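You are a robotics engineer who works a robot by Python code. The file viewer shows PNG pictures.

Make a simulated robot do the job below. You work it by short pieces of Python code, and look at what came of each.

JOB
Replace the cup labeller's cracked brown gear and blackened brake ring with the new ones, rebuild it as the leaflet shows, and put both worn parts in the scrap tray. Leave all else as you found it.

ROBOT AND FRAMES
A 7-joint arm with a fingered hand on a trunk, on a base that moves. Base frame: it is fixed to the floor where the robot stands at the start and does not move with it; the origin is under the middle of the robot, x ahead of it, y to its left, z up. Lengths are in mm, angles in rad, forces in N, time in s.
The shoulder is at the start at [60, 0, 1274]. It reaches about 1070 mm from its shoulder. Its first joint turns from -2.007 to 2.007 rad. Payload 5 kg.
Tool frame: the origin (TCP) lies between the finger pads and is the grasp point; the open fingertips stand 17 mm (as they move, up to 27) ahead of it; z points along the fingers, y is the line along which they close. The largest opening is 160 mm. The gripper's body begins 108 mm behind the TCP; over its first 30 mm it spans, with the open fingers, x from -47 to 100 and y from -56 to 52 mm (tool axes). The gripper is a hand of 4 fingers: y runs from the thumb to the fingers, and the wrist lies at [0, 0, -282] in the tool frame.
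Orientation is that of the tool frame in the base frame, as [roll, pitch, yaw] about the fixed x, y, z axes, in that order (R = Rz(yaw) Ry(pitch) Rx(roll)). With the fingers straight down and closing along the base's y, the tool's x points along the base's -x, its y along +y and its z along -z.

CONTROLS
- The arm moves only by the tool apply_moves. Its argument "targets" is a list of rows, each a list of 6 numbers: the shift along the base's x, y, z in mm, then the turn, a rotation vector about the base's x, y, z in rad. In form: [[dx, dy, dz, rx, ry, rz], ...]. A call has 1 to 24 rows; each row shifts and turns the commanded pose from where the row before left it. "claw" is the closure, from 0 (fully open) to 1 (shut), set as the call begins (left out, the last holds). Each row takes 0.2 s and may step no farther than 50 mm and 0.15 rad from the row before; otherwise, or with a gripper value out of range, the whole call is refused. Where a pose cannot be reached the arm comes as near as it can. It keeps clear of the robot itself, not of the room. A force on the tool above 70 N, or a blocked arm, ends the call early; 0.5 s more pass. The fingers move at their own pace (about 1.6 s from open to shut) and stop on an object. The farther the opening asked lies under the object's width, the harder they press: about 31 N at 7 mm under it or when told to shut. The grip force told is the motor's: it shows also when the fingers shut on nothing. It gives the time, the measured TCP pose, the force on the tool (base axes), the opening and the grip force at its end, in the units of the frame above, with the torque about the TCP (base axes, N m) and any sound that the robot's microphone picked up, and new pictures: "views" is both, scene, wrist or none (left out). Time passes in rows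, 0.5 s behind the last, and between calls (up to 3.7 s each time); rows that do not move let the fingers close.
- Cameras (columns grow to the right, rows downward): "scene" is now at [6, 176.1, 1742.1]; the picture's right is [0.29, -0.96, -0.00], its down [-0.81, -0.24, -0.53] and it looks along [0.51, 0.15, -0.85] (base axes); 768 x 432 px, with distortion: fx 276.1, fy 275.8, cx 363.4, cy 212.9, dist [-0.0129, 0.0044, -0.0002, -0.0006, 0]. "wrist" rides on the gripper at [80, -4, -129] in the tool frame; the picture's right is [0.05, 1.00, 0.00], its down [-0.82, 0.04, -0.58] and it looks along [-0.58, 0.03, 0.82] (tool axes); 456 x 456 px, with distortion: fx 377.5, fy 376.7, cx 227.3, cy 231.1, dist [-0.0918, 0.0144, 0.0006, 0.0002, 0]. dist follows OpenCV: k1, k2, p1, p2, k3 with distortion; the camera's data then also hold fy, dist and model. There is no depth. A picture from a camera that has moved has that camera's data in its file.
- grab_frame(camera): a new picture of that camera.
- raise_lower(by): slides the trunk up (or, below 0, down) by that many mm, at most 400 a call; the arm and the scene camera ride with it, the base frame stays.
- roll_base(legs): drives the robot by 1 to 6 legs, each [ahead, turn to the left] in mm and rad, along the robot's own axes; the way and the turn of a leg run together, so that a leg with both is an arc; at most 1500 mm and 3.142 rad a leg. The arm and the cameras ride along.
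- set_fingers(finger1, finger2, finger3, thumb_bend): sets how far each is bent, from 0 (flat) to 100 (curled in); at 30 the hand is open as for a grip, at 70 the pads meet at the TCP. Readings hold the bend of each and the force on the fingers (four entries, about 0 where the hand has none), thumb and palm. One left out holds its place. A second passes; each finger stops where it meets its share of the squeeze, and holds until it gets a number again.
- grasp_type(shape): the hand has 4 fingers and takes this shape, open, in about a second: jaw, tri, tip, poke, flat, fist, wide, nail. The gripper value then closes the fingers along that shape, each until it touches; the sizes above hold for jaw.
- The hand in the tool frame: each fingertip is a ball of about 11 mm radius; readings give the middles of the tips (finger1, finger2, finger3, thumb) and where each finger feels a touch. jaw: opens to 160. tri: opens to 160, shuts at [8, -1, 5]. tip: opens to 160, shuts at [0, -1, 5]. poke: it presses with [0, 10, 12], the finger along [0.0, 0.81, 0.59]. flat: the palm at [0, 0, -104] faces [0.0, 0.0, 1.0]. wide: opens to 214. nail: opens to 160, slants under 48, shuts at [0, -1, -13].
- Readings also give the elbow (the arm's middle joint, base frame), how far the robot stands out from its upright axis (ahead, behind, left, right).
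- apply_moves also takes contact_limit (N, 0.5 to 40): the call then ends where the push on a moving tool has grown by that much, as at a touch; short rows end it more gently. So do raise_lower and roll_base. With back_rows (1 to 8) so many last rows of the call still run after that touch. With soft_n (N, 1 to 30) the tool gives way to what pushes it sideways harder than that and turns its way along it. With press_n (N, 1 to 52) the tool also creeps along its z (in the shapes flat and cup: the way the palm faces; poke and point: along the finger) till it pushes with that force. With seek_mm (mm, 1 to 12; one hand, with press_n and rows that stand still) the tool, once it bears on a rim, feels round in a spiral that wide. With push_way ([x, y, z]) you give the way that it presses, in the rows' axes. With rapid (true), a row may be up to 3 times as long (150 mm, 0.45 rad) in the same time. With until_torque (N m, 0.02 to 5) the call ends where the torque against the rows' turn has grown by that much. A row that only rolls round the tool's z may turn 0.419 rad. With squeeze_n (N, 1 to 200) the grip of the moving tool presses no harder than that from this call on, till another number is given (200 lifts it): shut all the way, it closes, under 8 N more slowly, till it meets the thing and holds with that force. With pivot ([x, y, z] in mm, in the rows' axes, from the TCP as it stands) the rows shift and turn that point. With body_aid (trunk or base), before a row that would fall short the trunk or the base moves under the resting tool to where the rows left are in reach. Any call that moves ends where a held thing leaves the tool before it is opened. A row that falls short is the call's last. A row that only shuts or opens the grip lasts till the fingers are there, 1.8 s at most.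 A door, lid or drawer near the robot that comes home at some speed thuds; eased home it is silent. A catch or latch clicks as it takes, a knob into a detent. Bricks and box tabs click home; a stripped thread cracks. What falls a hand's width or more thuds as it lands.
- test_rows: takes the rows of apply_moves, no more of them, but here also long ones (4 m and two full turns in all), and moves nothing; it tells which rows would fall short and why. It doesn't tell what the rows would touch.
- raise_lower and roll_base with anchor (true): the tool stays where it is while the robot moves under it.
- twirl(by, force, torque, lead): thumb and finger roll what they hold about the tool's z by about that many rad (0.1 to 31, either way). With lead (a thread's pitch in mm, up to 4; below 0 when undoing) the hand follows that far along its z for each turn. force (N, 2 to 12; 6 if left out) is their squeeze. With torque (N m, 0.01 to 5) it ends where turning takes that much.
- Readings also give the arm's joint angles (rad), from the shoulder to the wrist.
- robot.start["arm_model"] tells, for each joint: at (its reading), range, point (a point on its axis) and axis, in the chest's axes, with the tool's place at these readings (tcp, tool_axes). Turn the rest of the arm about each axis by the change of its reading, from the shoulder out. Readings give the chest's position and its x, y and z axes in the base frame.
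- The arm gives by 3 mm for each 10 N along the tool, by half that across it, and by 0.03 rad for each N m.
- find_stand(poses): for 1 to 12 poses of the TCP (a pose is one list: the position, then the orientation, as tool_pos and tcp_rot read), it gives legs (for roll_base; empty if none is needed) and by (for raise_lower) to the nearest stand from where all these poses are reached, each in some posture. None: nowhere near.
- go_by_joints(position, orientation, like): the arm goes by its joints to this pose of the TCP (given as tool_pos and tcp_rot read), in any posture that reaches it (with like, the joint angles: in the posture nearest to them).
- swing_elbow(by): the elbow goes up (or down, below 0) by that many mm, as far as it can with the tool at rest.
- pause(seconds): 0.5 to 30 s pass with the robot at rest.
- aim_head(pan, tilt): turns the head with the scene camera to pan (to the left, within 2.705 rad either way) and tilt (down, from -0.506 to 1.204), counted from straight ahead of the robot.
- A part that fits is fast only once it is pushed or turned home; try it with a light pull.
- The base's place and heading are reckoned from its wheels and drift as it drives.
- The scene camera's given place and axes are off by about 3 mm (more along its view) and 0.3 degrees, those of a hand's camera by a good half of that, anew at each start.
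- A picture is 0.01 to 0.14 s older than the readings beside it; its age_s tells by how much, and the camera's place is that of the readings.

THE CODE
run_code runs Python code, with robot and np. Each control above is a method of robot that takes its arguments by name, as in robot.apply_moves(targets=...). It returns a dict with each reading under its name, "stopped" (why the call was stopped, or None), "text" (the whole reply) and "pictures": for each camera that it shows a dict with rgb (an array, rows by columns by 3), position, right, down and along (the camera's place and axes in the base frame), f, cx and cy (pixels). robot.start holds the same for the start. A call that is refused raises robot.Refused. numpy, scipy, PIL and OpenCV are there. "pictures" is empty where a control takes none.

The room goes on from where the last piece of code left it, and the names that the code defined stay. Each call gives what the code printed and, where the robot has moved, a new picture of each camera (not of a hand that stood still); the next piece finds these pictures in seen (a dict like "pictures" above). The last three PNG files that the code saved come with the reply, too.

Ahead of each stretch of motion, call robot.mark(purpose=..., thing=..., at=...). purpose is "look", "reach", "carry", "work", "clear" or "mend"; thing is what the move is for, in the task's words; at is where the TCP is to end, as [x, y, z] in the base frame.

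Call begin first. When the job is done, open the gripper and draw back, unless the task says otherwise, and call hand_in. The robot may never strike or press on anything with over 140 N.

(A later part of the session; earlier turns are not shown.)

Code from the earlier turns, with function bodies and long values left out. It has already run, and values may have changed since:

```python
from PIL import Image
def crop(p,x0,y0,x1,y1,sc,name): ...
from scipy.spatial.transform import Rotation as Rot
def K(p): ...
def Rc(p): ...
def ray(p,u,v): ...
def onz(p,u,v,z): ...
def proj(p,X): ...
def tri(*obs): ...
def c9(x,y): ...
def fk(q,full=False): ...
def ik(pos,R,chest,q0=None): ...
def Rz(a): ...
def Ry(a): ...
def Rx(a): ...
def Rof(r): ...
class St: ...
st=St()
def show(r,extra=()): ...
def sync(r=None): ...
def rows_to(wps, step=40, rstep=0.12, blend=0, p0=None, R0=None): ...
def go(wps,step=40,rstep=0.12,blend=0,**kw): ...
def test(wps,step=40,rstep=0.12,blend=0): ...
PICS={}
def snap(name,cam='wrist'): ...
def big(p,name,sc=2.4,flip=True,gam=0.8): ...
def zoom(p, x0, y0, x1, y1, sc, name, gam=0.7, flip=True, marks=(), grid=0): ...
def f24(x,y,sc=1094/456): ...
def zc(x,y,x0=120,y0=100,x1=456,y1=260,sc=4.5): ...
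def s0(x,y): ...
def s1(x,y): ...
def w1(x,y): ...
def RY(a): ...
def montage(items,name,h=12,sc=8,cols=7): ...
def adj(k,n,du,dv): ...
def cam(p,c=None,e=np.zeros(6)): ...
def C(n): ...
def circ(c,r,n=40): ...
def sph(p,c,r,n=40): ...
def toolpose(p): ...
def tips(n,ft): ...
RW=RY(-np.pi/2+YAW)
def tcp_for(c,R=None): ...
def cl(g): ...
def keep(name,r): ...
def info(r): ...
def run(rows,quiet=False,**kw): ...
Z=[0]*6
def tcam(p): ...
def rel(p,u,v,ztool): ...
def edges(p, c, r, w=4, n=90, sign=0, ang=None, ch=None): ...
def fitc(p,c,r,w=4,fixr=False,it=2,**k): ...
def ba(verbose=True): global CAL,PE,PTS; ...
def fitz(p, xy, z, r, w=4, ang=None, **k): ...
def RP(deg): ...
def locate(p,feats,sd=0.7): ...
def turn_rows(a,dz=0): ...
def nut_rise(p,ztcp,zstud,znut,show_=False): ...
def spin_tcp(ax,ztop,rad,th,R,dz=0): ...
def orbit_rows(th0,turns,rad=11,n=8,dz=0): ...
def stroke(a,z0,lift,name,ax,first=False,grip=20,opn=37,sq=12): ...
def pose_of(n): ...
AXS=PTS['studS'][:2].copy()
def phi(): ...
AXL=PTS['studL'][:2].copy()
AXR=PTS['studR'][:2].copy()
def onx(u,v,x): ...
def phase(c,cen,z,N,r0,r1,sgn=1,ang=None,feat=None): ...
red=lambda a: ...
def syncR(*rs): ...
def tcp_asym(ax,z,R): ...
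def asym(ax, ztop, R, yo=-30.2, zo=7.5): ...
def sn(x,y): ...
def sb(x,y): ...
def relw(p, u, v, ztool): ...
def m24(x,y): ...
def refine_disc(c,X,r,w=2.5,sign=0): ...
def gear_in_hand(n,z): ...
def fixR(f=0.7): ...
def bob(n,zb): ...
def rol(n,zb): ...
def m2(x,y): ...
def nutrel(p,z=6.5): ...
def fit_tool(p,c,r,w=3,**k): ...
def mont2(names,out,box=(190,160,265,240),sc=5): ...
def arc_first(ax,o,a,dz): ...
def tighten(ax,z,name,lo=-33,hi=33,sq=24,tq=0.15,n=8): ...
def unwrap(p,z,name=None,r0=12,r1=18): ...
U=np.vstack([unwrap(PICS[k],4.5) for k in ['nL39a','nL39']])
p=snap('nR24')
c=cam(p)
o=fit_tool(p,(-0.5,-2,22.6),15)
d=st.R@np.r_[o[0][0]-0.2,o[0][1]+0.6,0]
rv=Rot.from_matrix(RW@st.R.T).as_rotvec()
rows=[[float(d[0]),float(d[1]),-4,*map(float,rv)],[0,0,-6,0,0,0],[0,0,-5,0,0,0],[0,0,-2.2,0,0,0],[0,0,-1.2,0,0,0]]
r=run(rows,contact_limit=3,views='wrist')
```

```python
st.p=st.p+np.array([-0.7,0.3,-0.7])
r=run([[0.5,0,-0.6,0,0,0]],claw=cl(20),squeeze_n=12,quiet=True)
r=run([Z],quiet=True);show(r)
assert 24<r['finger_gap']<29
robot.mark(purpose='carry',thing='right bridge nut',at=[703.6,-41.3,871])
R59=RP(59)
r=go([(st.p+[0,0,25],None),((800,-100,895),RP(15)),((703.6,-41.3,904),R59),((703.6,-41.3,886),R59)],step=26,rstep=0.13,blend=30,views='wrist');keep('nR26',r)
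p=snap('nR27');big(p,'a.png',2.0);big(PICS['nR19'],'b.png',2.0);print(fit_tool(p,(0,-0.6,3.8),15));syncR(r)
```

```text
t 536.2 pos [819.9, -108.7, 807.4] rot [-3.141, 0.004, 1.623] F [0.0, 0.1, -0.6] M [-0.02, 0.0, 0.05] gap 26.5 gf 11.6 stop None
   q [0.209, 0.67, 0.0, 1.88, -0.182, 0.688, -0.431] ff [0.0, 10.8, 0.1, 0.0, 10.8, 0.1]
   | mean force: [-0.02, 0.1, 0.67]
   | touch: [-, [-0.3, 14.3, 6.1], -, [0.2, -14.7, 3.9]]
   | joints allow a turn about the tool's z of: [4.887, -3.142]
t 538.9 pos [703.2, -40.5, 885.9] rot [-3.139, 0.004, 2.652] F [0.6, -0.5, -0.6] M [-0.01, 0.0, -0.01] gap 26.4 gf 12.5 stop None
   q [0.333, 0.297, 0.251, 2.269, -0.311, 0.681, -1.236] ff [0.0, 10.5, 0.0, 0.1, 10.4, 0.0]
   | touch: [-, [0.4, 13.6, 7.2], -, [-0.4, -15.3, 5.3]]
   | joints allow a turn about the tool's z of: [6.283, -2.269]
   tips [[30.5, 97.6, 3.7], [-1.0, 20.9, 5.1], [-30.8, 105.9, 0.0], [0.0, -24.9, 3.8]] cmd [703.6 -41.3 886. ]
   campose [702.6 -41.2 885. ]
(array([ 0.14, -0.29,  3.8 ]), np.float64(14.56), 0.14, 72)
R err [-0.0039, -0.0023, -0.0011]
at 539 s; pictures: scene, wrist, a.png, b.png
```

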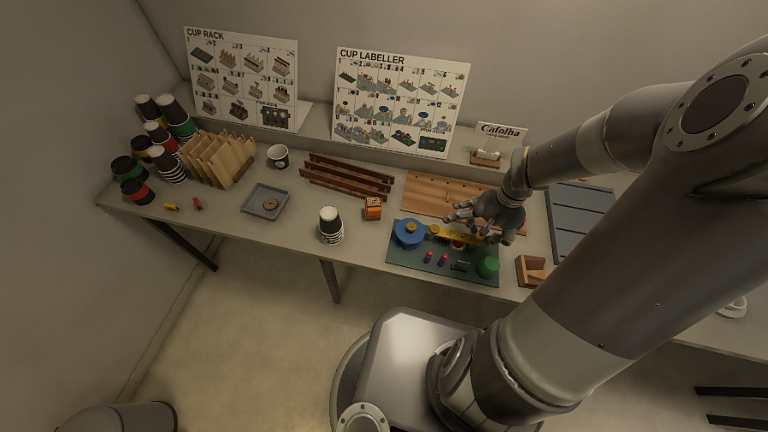

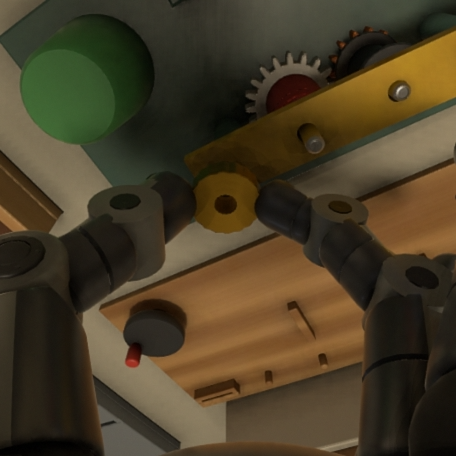

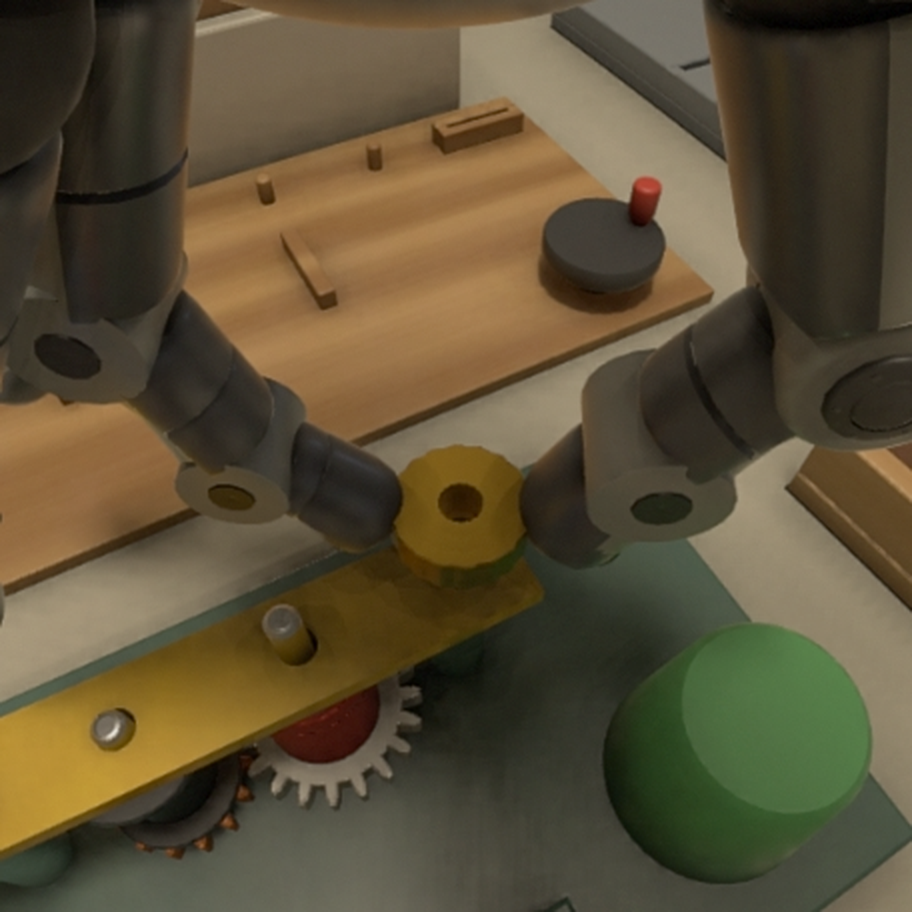

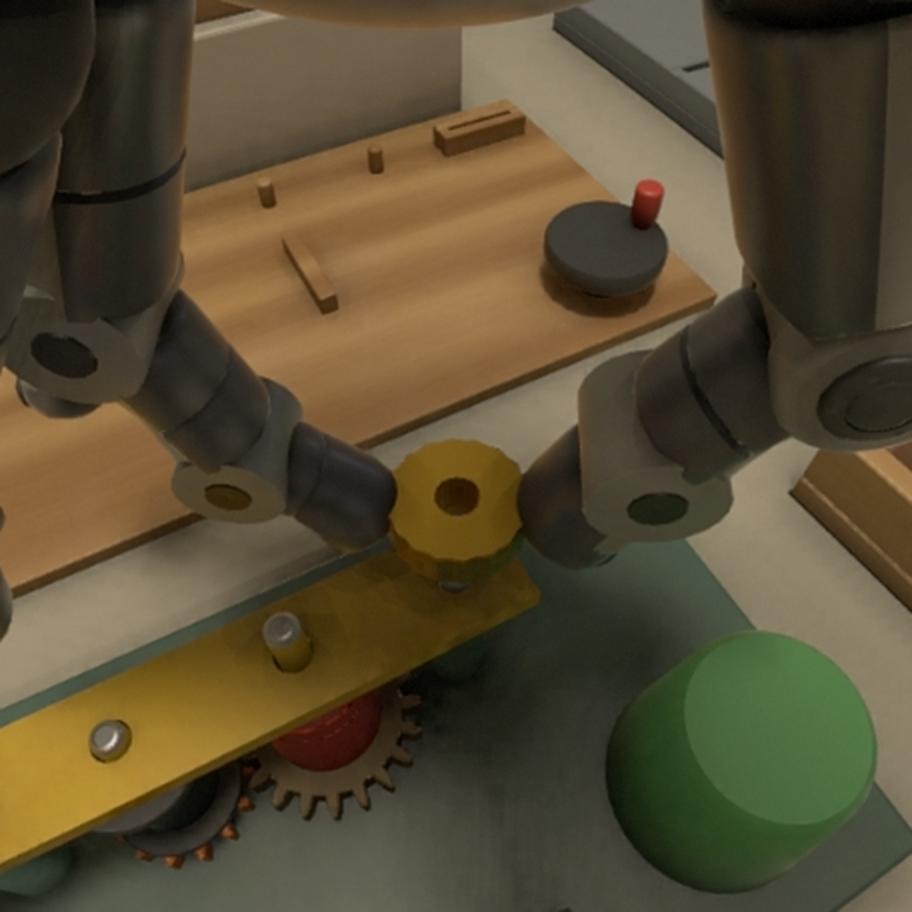

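```python
c,tp,res=locate(p,{'studM':m2(110,728),'shaft':m2(281.5,620),'bFR':m2(712,291),'peg6':m2(374,148)});print(tp,res)
o=rel(p,*m2(460,502.5),4.2);print(o)
n=onz(c,*m2(460,502.5),tp[2]-4.2);print(n,AXR)
d=np.array(AXR)-n[:2];print(d)
assert np.linalg.norm(d)<3
rows=[[float(d[0]),float(d[1]),-2,0,0,0]]+[[0,0,-1.2,0,0,0]]*4+[[0,0,-1.5,0,0,0]]*6
r=run(rows,contact_limit=2,views='wrist');keep('nR28',r);big(PICS['nR28'],'a.png',2.0);mont2(['nL25','nR28','nR17','nR18'],'b.png')
```

```text
[702.06 -41.34 886.91] [ 0.5  0.3 -0.6 -0.  -0.4 -0.5  0.5 -0. ]
[-0.31 -0.07  4.2 ]
[702.24 -41.48 882.71] [703.54 -41.28]
[1.3 0.2]
t 541.5 pos [703.2, -40.5, 872.7] rot [-3.139, 0.002, 2.65] F [-0.8, 0.4, -1.5] M [-0.04, -0.05, 0.0] gap 26.0 gf 12.3 stop stopped in row 11: the force on the tool changed by as much as was asked; the commanded pose now lies on the row's line, as far along as the tool got
   q [0.325, 0.328, 0.243, 2.271, -0.316, 0.644, -1.211] ff [0.0, 10.2, 0.0, 0.0, 9.8, 0.1]
   | touch: [-, [0.2, 13.7, 5.8], -, [0.3, -14.9, 5.0]]
   | joints allow a turn about the tool's z of: [6.283, -2.269]
   | stopped in row 11: the force on the tool changed by as much as was asked; the commanded pose now lies on the row's line, as far along as the tool got
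   tips [[30.5, 97.6, 3.7], [-0.3, 21.9, 5.8], [-30.8, 105.9, 0.0], [0.3, -25.7, 3.4]] cmd [704.9 -41.1 872.7]
   campose [704.  -40.4 872.7]
at 542 s; pictures: scene, wrist, a.png, b.png
```

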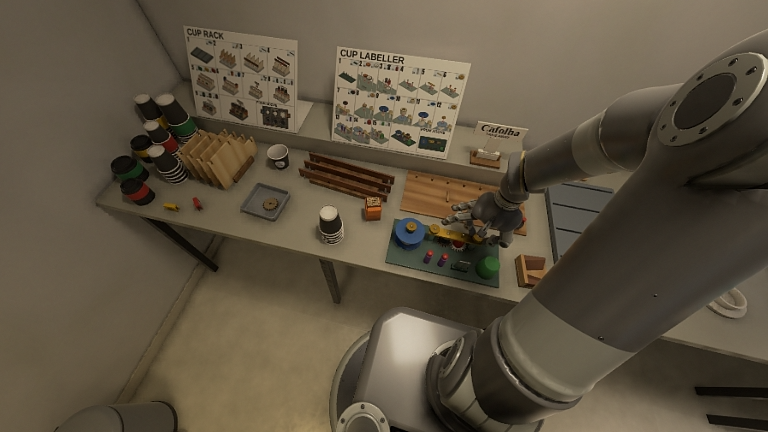

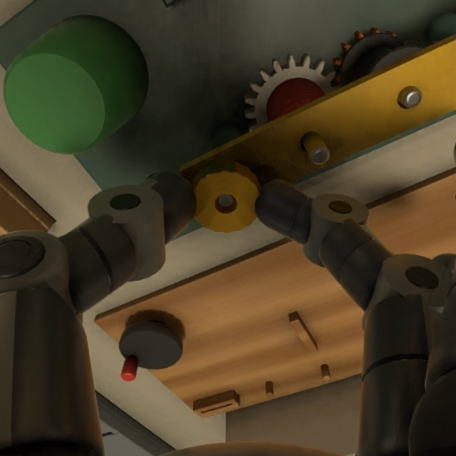

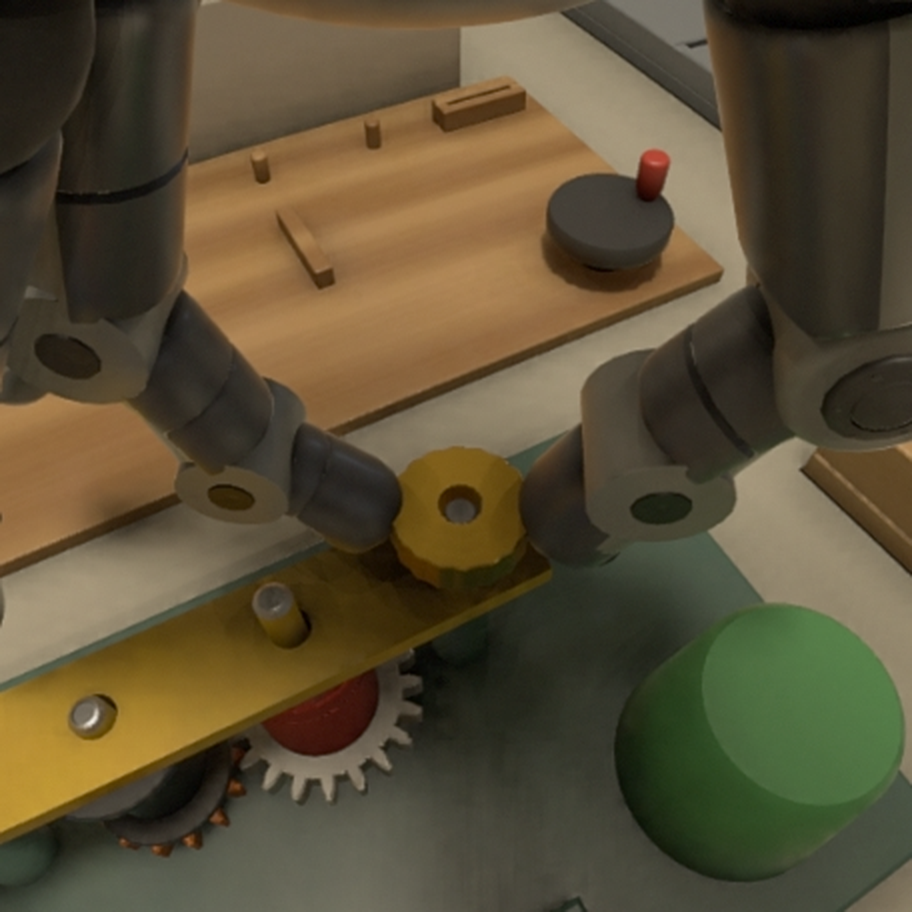

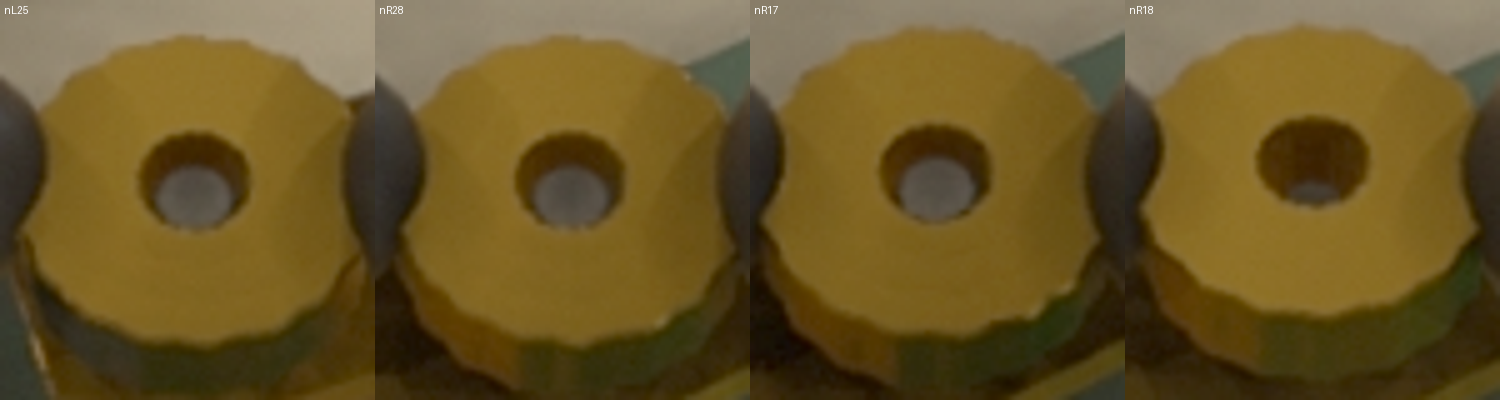

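```python
st.p=np.array([704.0,-40.8,872.5])
robot.mark(purpose='work',thing='right bridge nut',at=[703.6,-41.3,869.3])
aR=np.radians(117)
r=run(arc_first(AXR,(0.2,-0.3),-aR,-0.8),views='wrist');keep('nR29',r)
names=['nR28','nR29']
for i,z in zip(range(30,33),(870.4,870,869.6)):
    r=stroke(-aR,z,-0.3,'nR%d'%i,AXR);names.append('nR%d'%i)
    if r['stopped'] or r['moment'][2]>0.12: break
mont2(names,'a.png');print(phi())
```

```text
t 543.1 pos [702.9, -42.2, 871.3] rot [3.141, 0.0, 0.606] F [-0.1, 1.5, -0.1] M [0.01, 0.03, -0.02] gap 26.0 gf 12.1 stop None
   q [-0.077, 0.326, -0.202, 2.271, -0.038, 0.642, 0.578] ff [0.0, 10.4, 0.0, 0.1, 11.3, 0.0]
   | touch: [-, [-0.4, 14.7, 6.7], -, [0.1, -15.2, 5.0]]
   | joints allow a turn about the tool's z of: [4.189, -4.363]
   tips [[30.5, 97.6, 3.7], [-0.3, 21.9, 5.8], [-30.8, 105.9, 0.0], [0.3, -25.7, 3.4]] cmd [703.5 -41.6 871.7]
   campose [704.1 -41.6 873.5]
nR30 t 547.8 [703.5 -41.3 870.1] [703.9 -42.2 870.8] [-0.7, 0.7, -0.1] 0.02 24.7 10.5 ['touch: [-, [-1.1, 13.5, 6.3], -, [0.9, -15.0, 4.3]]'] None
nR31 t 552.6 [703.5 -41.3 869.7] [703.  -42.2 869.6] [-1.0, 2.4, 0.0] 0.01 26.7 9.6 ['touch: [-, [-0.9, 15.2, 6.0], -, [1.1, -15.5, 3.5]]'] None
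nR32 t 557.4 [703.5 -41.3 869.3] [703.7 -41.6 868.6] [-1.7, 1.6, 0.9] 0.03 26.1 10.0 ['touch: [-, [-1.3, 14.2, 6.4], -, [0.7, -15.4, 4.1]]'] None
-58.00000000000002
at 557 s; pictures: scene, wrist, a.png
```

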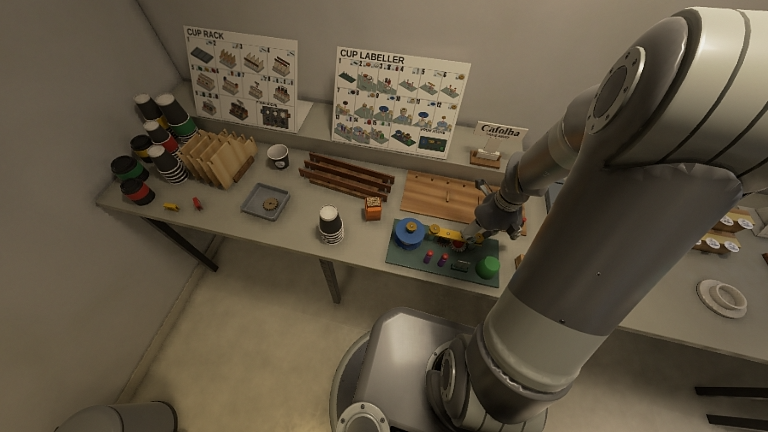

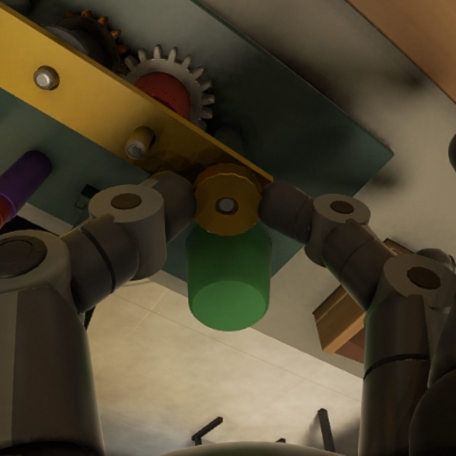

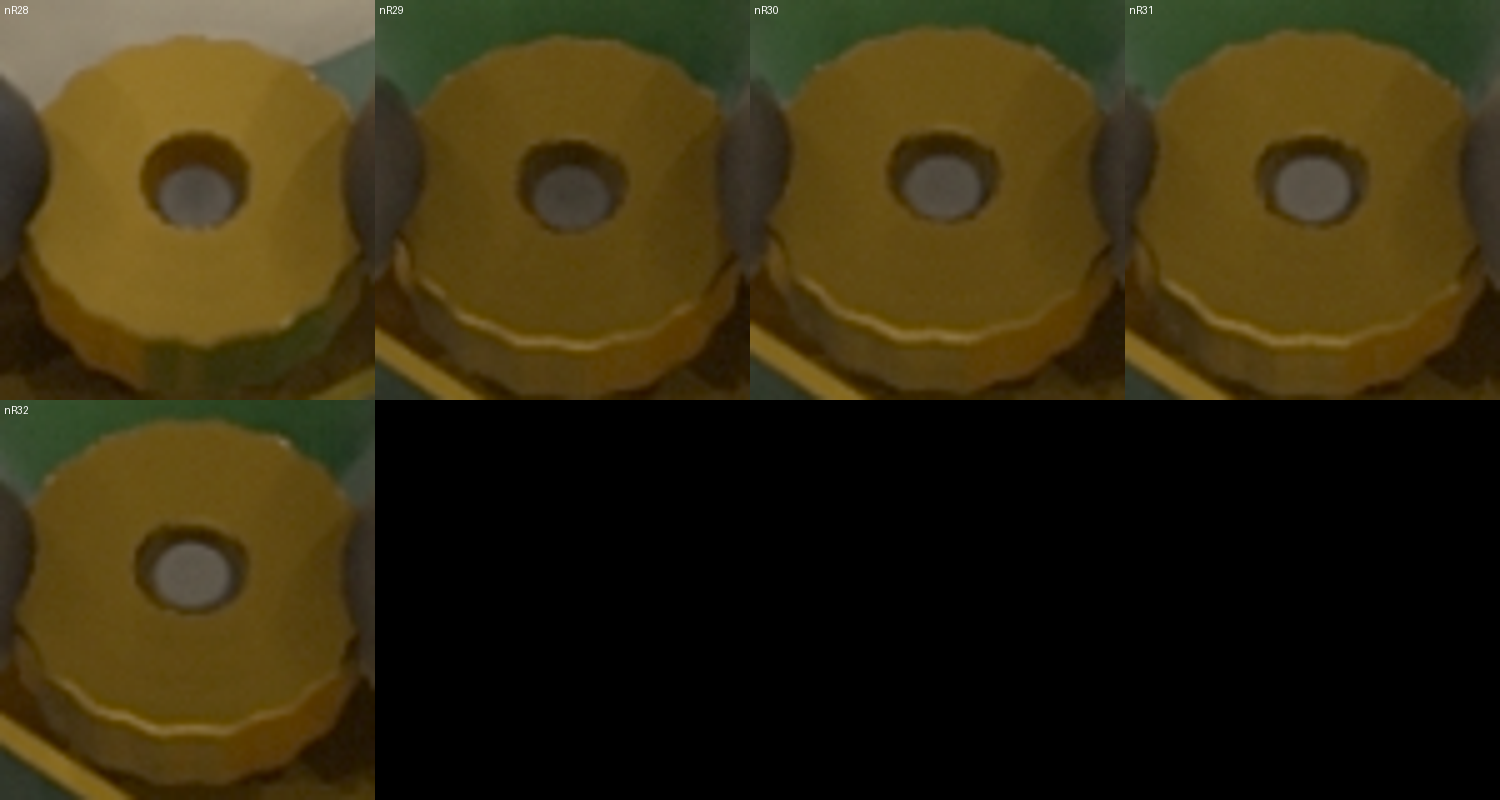

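```python
names=[]
for i in range(33,41):
    st.p[2]+=0.4*(st.m[2]-st.p[2])
    r=stroke(-aR,869.7,-0.15,'nR%d'%i,AXR,sq=12 if i<38 else 14);names.append('nR%d'%i)
    if r['stopped'] or r['moment'][2]>0.1 or np.linalg.norm(r['force'])>8: break
mont2(names,'a.png');print(phi())
```

```text
nR33 t 562.1 [703.5 -41.3 869.6] [703.6 -41.8 869.6] [0.2, 3.1, -0.4] 0.06 25.8 9.4 ['touch: [-, [-0.6, 14.3, 6.6], -, [1.8, -14.5, 3.5]]'] None
nR34 t 566.7 [703.5 -41.3 869.6] [704.3 -42.  868.7] [-0.8, 0.5, -0.1] 0.04 26.5 9.9 ['touch: [-, [-0.7, 15.5, 6.0], -, [2.4, -14.7, 5.1]]'] None
nR35 t 571.6 [703.5 -41.3 869.6] [703.2 -42.5 870.5] [-1.2, 2.3, -0.2] 0.05 26.8 9.5 ['touch: [-, [1.3, 15.7, 6.2], -, [0.5, -15.6, 5.1]]'] None
nR36 t 576.3 [703.5 -41.3 869.6] [703.2 -41.8 869.2] [-0.6, -0.1, 1.0] -0.02 25.8 9.9 ['touch: [-, [0.9, 13.9, 6.1], -, [-1.1, -15.4, 4.9]]'] None
nR37 t 581.3 [703.5 -41.3 869.6] [703.8 -42.2 871. ] [-0.2, 1.5, -0.1] 0.02 26.6 9.2 ['touch: [-, [-0.1, 12.9, 5.2], -, [0.4, -14.6, 5.6]]'] None
nR38 t 586.5 [703.5 -41.3 869.6] [703.7 -41.3 870.9] [0.4, -1.9, 0.9] 0.04 24.9 12.6 ['touch: [-, [0.4, 14.1, 7.5], -, [-0.7, -15.1, 6.7]]'] None
nR39 t 591.5 [703.5 -41.3 869.6] [703.8 -42.  869. ] [2.0, 0.9, -0.5] 0.01 25.6 11.8 ['touch: [-, [-1.2, 14.6, 6.3], -, [0.6, -14.9, 5.4]]'] None
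nR40 t 596.6 [703.5 -41.3 869.6] [704.1 -41.9 869.9] [-0.1, -0.3, -0.1] 0.05 25.5 11.8 ['touch: [-, [-1.1, 13.9, 7.7], -, [0.8, -15.5, 6.6]]'] None
-58.00000000000004
at 597 s; pictures: scene, wrist, a.png
```

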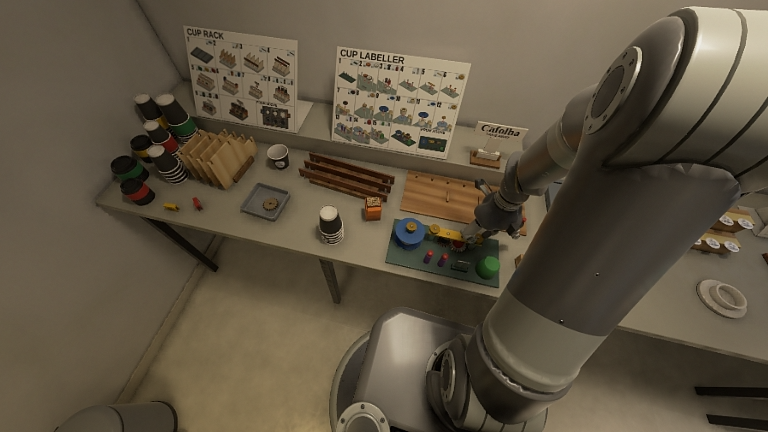

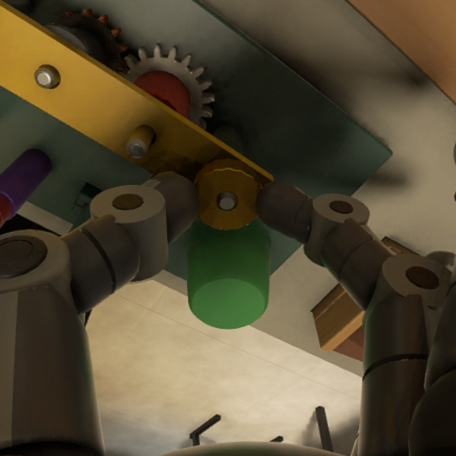

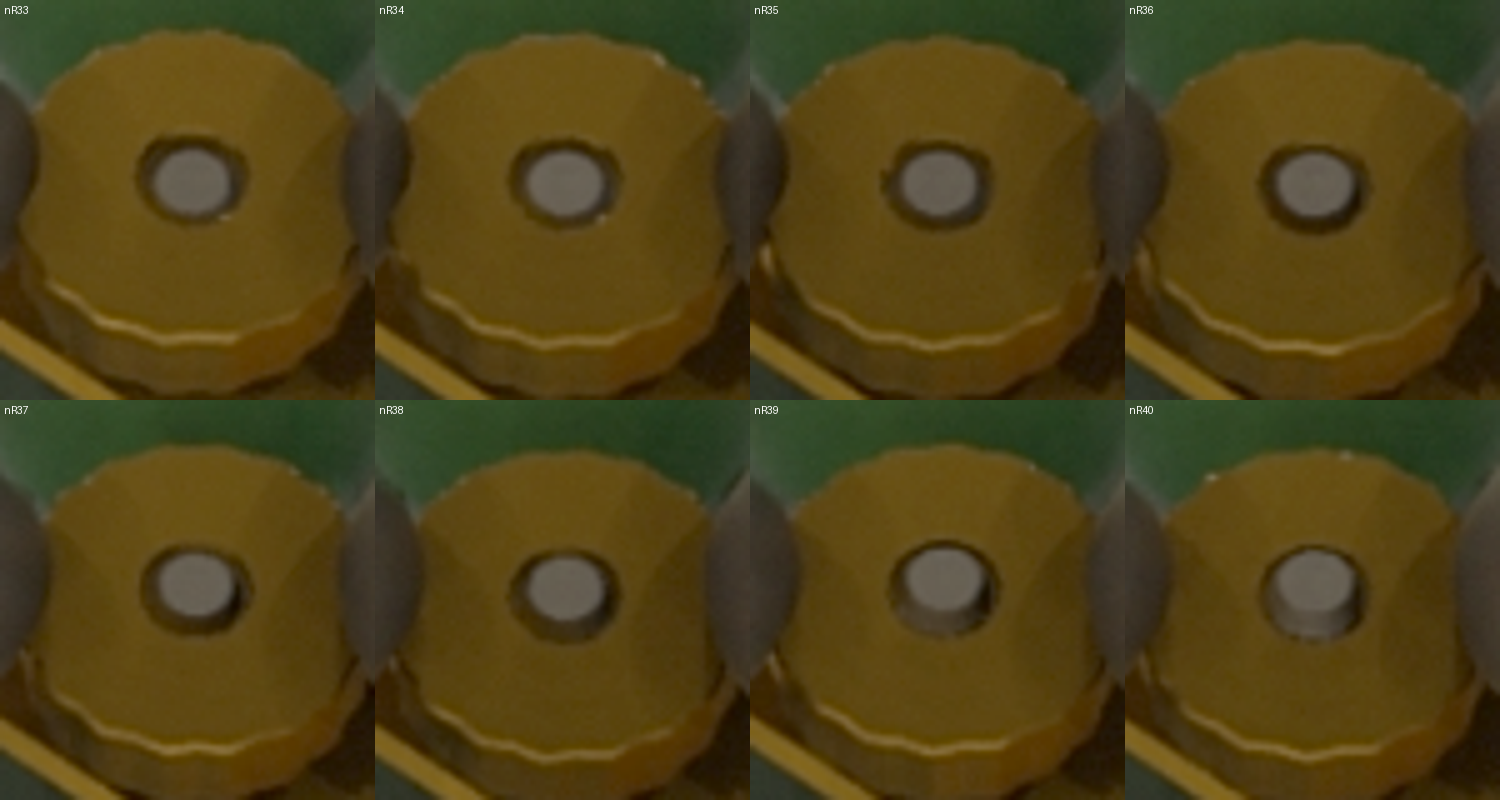

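```python
r=tighten(AXR,865.6,'nR41',lo=-36,hi=36,sq=26,tq=0.17,n=9);print(phi())
U=np.vstack([unwrap(PICS[k],4.5) for k in ['nR41a','nR41']])
Image.fromarray(U).resize((1440,360),Image.BICUBIC).save('a.png');mont2(['nR1','nR41a','nR41','nL39'],'b.png',box=(185,165,270,250),sc=4)
```

```text
t 601.0 pos [703.0, -41.9, 865.7] rot [3.139, 0.003, 2.247] F [1.6, -1.2, 0.2] M [0.08, -0.2, -0.12] gap 25.8 gf 25.8 stop None
   q [0.234, 0.337, 0.138, 2.274, -0.251, 0.616, -0.855] ff [0.0, 22.7, 0.0, 0.0, 22.5, 0.1]
   | mean force: [0.71, -0.19, 0.09]
   | touch: [-, [3.0, 17.6, 11.9], -, [0.0, -14.5, 2.7]]
   | joints allow a turn about the tool's z of: [5.76, -2.793]
t 603.6 pos [702.4, -41.3, 865.5] rot [3.135, -0.001, 1.002] F [-0.7, 0.4, 0.7] M [-0.07, -0.12, 0.15] gap 25.2 gf 25.7 stop stopped in row 9: the torque grew by the amount asked; the commanded pose is now the measured one
   q [-0.024, 0.335, -0.141, 2.278, -0.07, 0.611, 0.232] ff [0.0, 23.9, 0.0, 0.1, 24.4, 0.0]
   | touch: [-, [-1.7, 16.4, 9.4], -, [-0.4, -13.5, 3.3]]
   | joints allow a turn about the tool's z of: [4.538, -4.014]
   | stopped in row 9: the torque grew by the amount asked; the commanded pose is now the measured one
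   tips [[30.0, 97.6, 3.9], [0.1, 21.7, 5.8], [-29.8, 103.8, 2.7], [0.4, -24.4, 2.5]] cmd [703.5 -41.3 866. ]
   campose [701.8 -41.  866.4]
-35.99999999999999
at 604 s; pictures: scene, wrist, a.png, b.png
```

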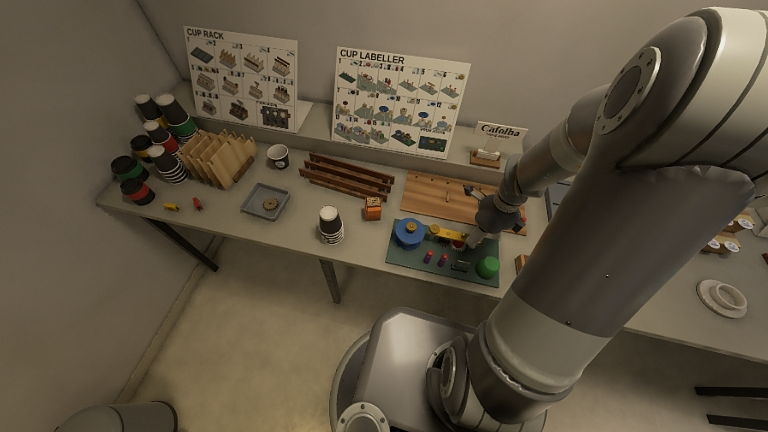

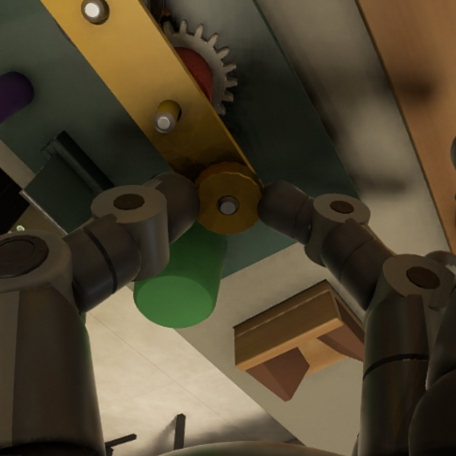

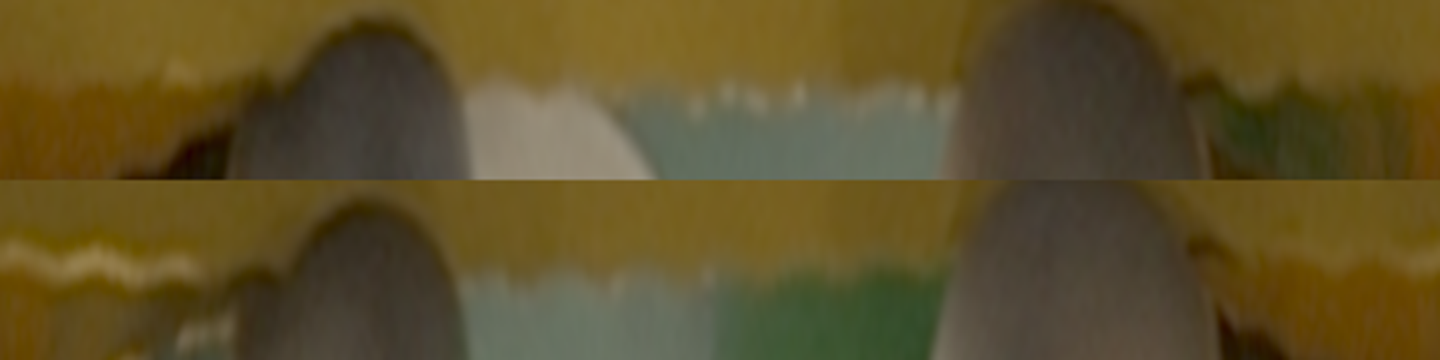

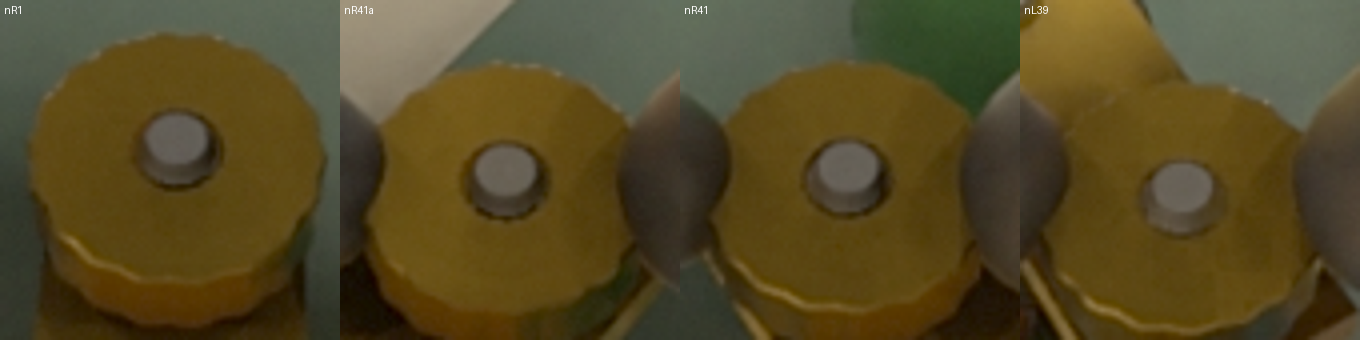

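```python
st.p=np.array([702.5,-41.2,865.9]);fixR()
r=tighten(AXR,866.3,'nR42',lo=-25,hi=25,sq=26,tq=0.2,n=10);print(phi())
U=np.vstack([unwrap(PICS[k],4.5) for k in ['nR42a','nR42']])
Image.fromarray(U).resize((1440,360),Image.BICUBIC).save('a.png')
```

```text
R err [-0.003, -0.0055, 0.0064]
t 607.5 pos [703.7, -42.2, 865.7] rot [3.136, 0.002, 2.06] F [-0.5, 0.0, 0.6] M [0.0, -0.01, 0.04] gap 26.0 gf 26.0 stop None
   q [0.199, 0.337, 0.101, 2.274, -0.222, 0.613, -0.696] ff [0.0, 22.2, 0.0, 0.0, 22.8, 0.1]
   | mean force: [-0.43, 0.12, 0.12]
   | touch: [-, [0.5, 14.5, 4.5], -, [0.4, -14.7, 2.4]]
   | joints allow a turn about the tool's z of: [5.585, -2.967]
t 609.8 pos [703.3, -42.5, 865.5] rot [3.138, -0.001, 1.427] F [-0.8, -0.4, -0.1] M [-0.02, -0.03, 0.16] gap 26.0 gf 26.3 stop stopped in row 8: the torque grew by the amount asked; the commanded pose is now the measured one
   q [0.07, 0.337, -0.042, 2.272, -0.131, 0.614, -0.145] ff [0.0, 23.2, 0.0, 0.0, 24.6, 0.1]
   | touch: [-, [-1.1, 13.8, 4.8], -, [1.8, -14.3, 2.6]]
   | joints allow a turn about the tool's z of: [4.887, -3.665]
   | stopped in row 8: the torque grew by the amount asked; the commanded pose is now the measured one
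   tips [[30.4, 101.4, 2.1], [0.4, 22.3, 4.7], [-29.5, 105.7, 0.3], [1.0, -24.3, 2.7]] cmd [703.5 -41.3 865.5]
   campose [703.9 -41.4 865.4]
-15.000000000000002
at 610 s; pictures: scene, wrist, a.png
```

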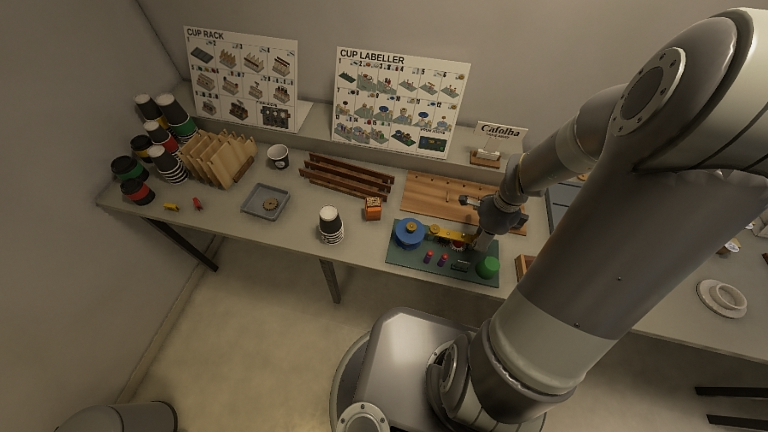

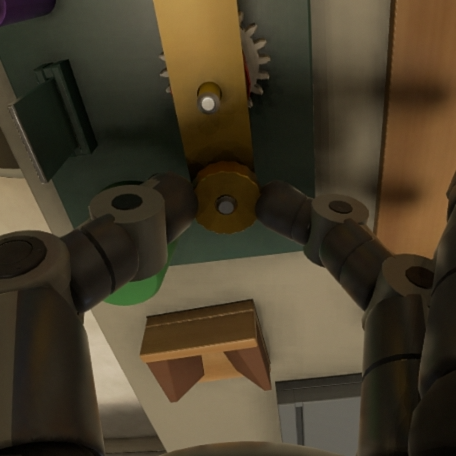

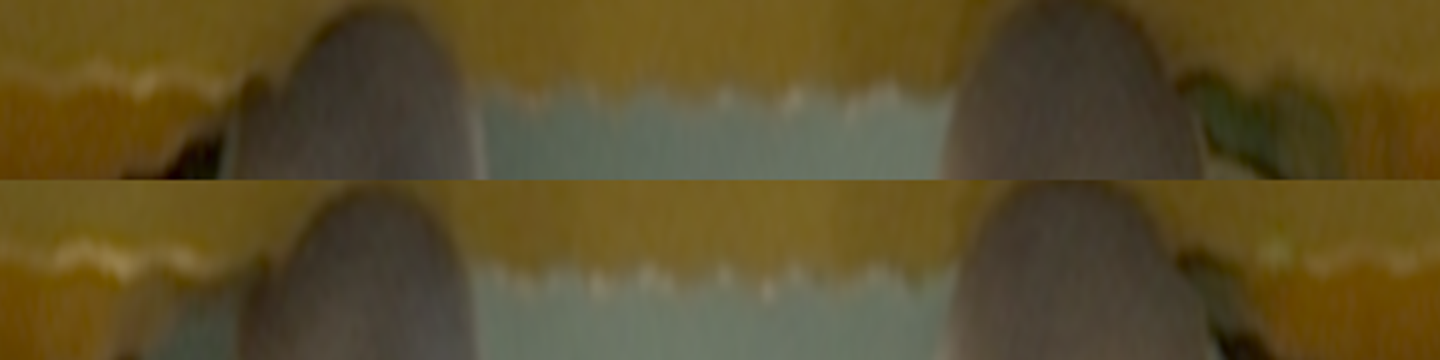

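```python
st.p=np.array([703.6,-41.9,865.5]);fixR(1.0)
robot.mark(purpose='clear',thing='right bridge nut',at=[703.6,-41.9,890])
r=run([Z,[0,0,4,0,0,0],[0,0,14,0,0,0]],claw=cl(41),quiet=True);show(r)
robot.mark(purpose='reach',thing='spool nut',at=[679.1,154.2,875.5])
rows,pe,Re=rows_to([((702,-30,905),RP(-25)),((679.1,154.2,908),RP(-150)),((679.1,154.2,894),RP(-160))],step=26,rstep=0.145,blend=20)
t=robot.test_rows(targets=rows);print(len(rows),t['text'][:300])
am=robot.start['arm_model'];print([j['range'] for j in am['joints']] if 'joints' in am else am)
```

```text
R err [-0.0008, 0.001, 0.0657]
t 611.7 pos [704.9, -43.2, 883.1] rot [3.138, 0.0, 1.422] F [1.0, 0.6, 0.1] M [0.02, 0.01, 0.01] gap 42.6 gf 0.0 stop None
   q [0.066, 0.293, -0.045, 2.269, -0.148, 0.667, -0.152] ff [0.0, 0.0, 0.0, 0.1, 0.0, 0.1]
   | joints allow a turn about the tool's z of: [5.061, -3.491]
19 every row is in reach
fingertips at the last pose, as now bent (base frame): [[577.0, 77.0, 909.0], [651.0, 142.0, 888.0], [555.0, 133.0, 907.0], [711.0, 167.0, 890.0]]
{'at': [0.73601, 0.50161, 0.05498, 2.05268, -0.22078, 0.68242, -2.39686], 'range': [[-1.95477, 1.95477], [-0.31416, 2.70526], [-2.56563, 2.56563], [0.03491, 2.56563], [-2.86234, 2.86234], [-2.86234, 2.86234], [-3.00197, 3.00197]], 'point': [[60.0, 0.1, -99.9], [59.9, 0.1, 0.1], [101.3, -37.4, 101.8], [224.9, -146.4, 320.3], [305.7, -209.9, 237.6], [424.0, -299.5, 15.3], [424.1, -299.4, -54.7]], 'axis': [[0.0, 0.0, -1.0], [0.6713, 0.7412, 0.0], [0.3564, -0.3227, 0.8768], [0.6346, 0.7724, 0.0264], [0.4425, -0.3351, -0.8318], [0.6373, 0.5873, -0.4989], [0.0013, 0.0008, -1.0]], 'slides': [False, False, False, False, False, False, False], 'tcp': [424.3, -299.3, -266.5], 'tool_axes': [[-1.0, -0.0001, -0.0013], [-0.0001, 1.0, 0.0008], [0.0013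, 0.0008, -1.0]]}
at 612 s; pictures: scene, wrist
```

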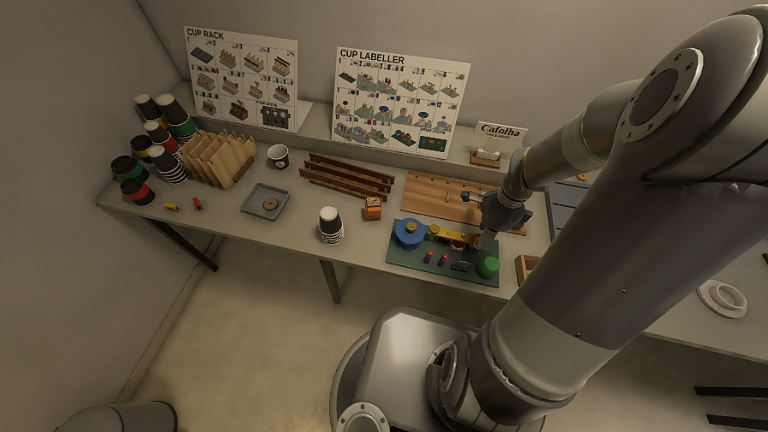

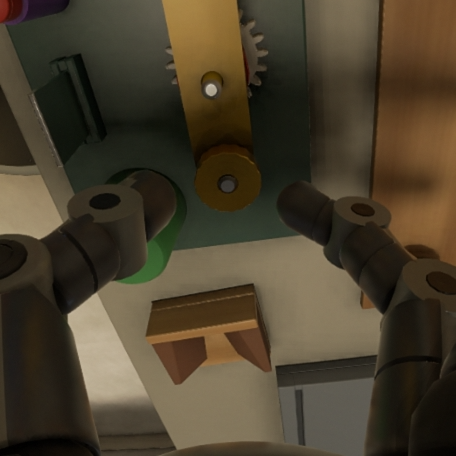

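```python
st.p=np.array([704.3,-42.6,883.2])
r=go([((702,-30,905),RP(-25)),((679.1,154.2,908),RP(-150)),((679.1,154.2,896),RP(-160))],step=26,rstep=0.145,blend=20,views='wrist');keep('nS0',r)
p=snap('nS1');big(p,'a.png',2.0);print(fit_tool(p,(0,0,25),15),fitc(cam(p),(679,154,871),15));syncR(r)
```

```text
t 616.1 pos [678.8, 155.3, 896.0] rot [3.141, -0.001, -1.171] F [-0.3, -0.2, 0.4] M [0.0, 0.0, 0.02] gap 42.6 gf 0.1 stop None
   q [-0.737, 0.291, -0.374, 2.248, -0.012, 0.73, 2.786] ff [0.1, 0.0, 0.1, 0.0, 0.0, 0.1]
   | joints allow a turn about the tool's z of: [2.094, -6.283]
   tips [[30.4, 124.1, -14.6], [0.5, 31.7, 5.5], [-29.8, 124.4, -15.0], [0.1, -34.4, 4.4]] cmd [679.1 154.2 896. ]
   campose [680.2 155.8 897.4]
(array([-0.08,  1.  , 25.  ]), np.float64(15.2), 0.12, 90) (array([678.97, 156.12, 871.  ]), np.float64(15.34), 0.13, 90)
R err [0.0001, -0.0005, -0.0013]
at 616 s; pictures: scene, wrist, a.png
```

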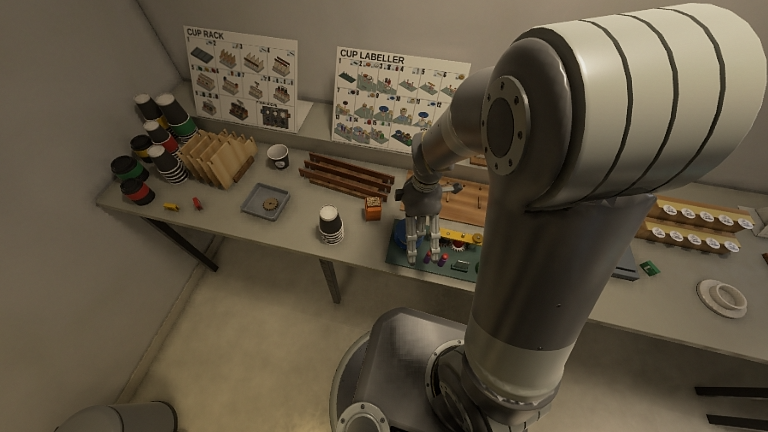

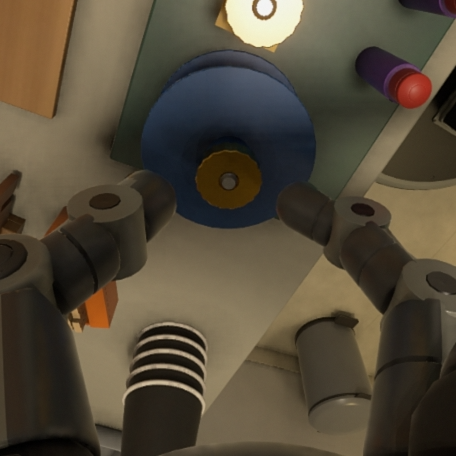

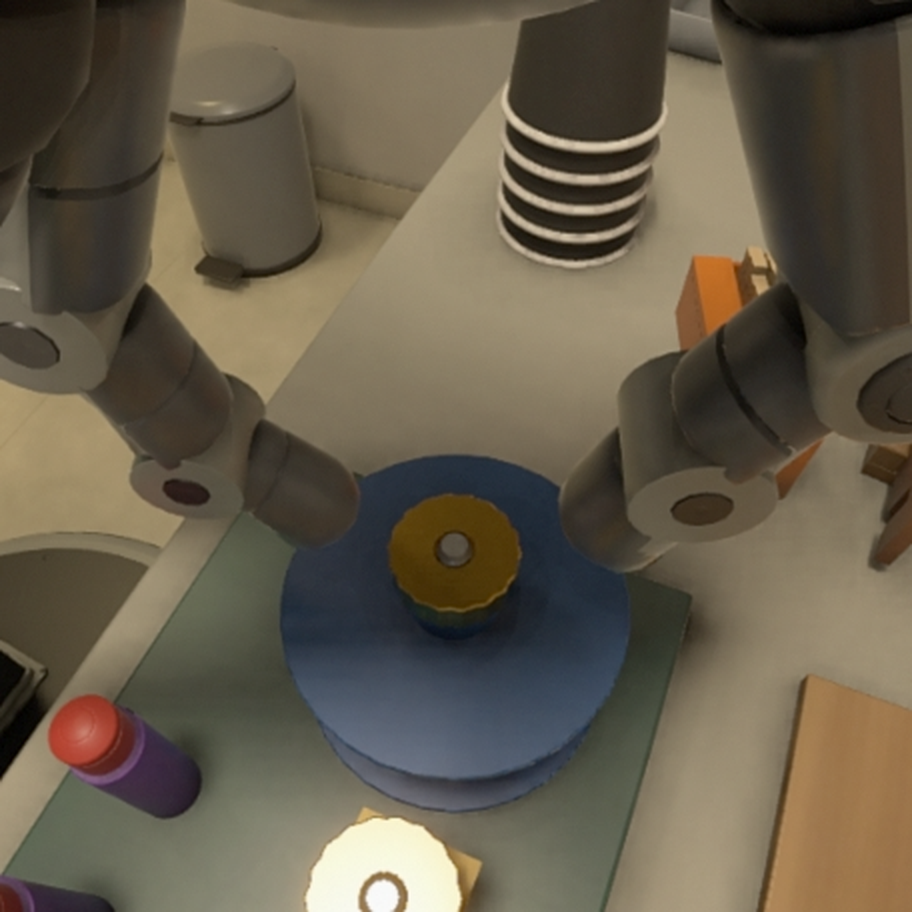

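```python
st.p=np.array([679.6,155.3,896.4])
d=np.r_[AXS,876.0]-st.p
r=run([[float(d[0]),float(d[1]),-9,0,0,0],[0,0,-8,0,0,0],[0,0,float(d[2]+17),0,0,0]],claw=cl(38),quiet=True);show(r)
r=run([Z],claw=cl(19),squeeze_n=22,views='wrist');keep('nS2',r);big(PICS['nS2'],'a.png',2.0)
robot.mark(purpose='work',thing='spool nut',at=[679.1,154.2,878])
for i,a in enumerate([0.1,0.2,0.4]):
    r=run([[0,0,0,0,0,a/2]]*2,quiet=True,views='wrist');keep('nS2_%d'%i,r);print(round(phi()),r['moment'],r['force'],r['stopped'])
U=np.vstack([unwrap(PICS[k],3.5) for k in ['nS2','nS2_0','nS2_1','nS2_2']])
Image.fromarray(U).resize((1440,720),Image.BICUBIC).save('b.png')
```

```text
t 617.1 pos [679.4, 153.5, 876.2] rot [3.141, -0.001, -1.17] F [0.8, 0.6, -0.7] M [0.03, -0.03, 0.0] gap 37.5 gf 0.0 stop None
   q [-0.716, 0.337, -0.356, 2.262, 0.04, 0.665, 2.768] ff [0.1, 0.0, 0.0, 0.1, 0.0, 0.0]
   | joints allow a turn about the tool's z of: [1.92, -6.283]
t 618.4 pos [678.6, 153.7, 874.5] rot [3.141, -0.001, -1.17] F [0.8, 0.4, 0.2] M [0.01, 0.05, -0.08] gap 25.7 gf 22.0 stop None
   q [-0.716, 0.339, -0.356, 2.26, 0.042, 0.665, 2.77] ff [0.1, 19.0, 0.0, 0.0, 20.0, 0.1]
   | mean force: [0.28, 0.04, -0.07]
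   | touch: [-, [1.1, 14.1, 6.6], -, [-0.9, -15.2, 4.3]]
   | joints allow a turn about the tool's z of: [1.92, -6.283]
   tips [[29.9, 112.1, -4.8], [0.4, 20.8, 6.2], [-30.2, 111.8, -3.6], [-0.2, -23.9, 4.3]] cmd [679.1 154.3 876. ]
   campose [679.9 154.1 874.6]
-154 [0.0, 0.04, -0.31] [0.7, -0.3, 0.1] None
-143 [-0.02, 0.01, -0.18] [1.3, 1.2, 1.2] None
-120 [-0.02, 0.01, -0.05] [1.4, -1.6, -0.1] None
at 621 s; pictures: scene, wrist, a.png, b.png
```

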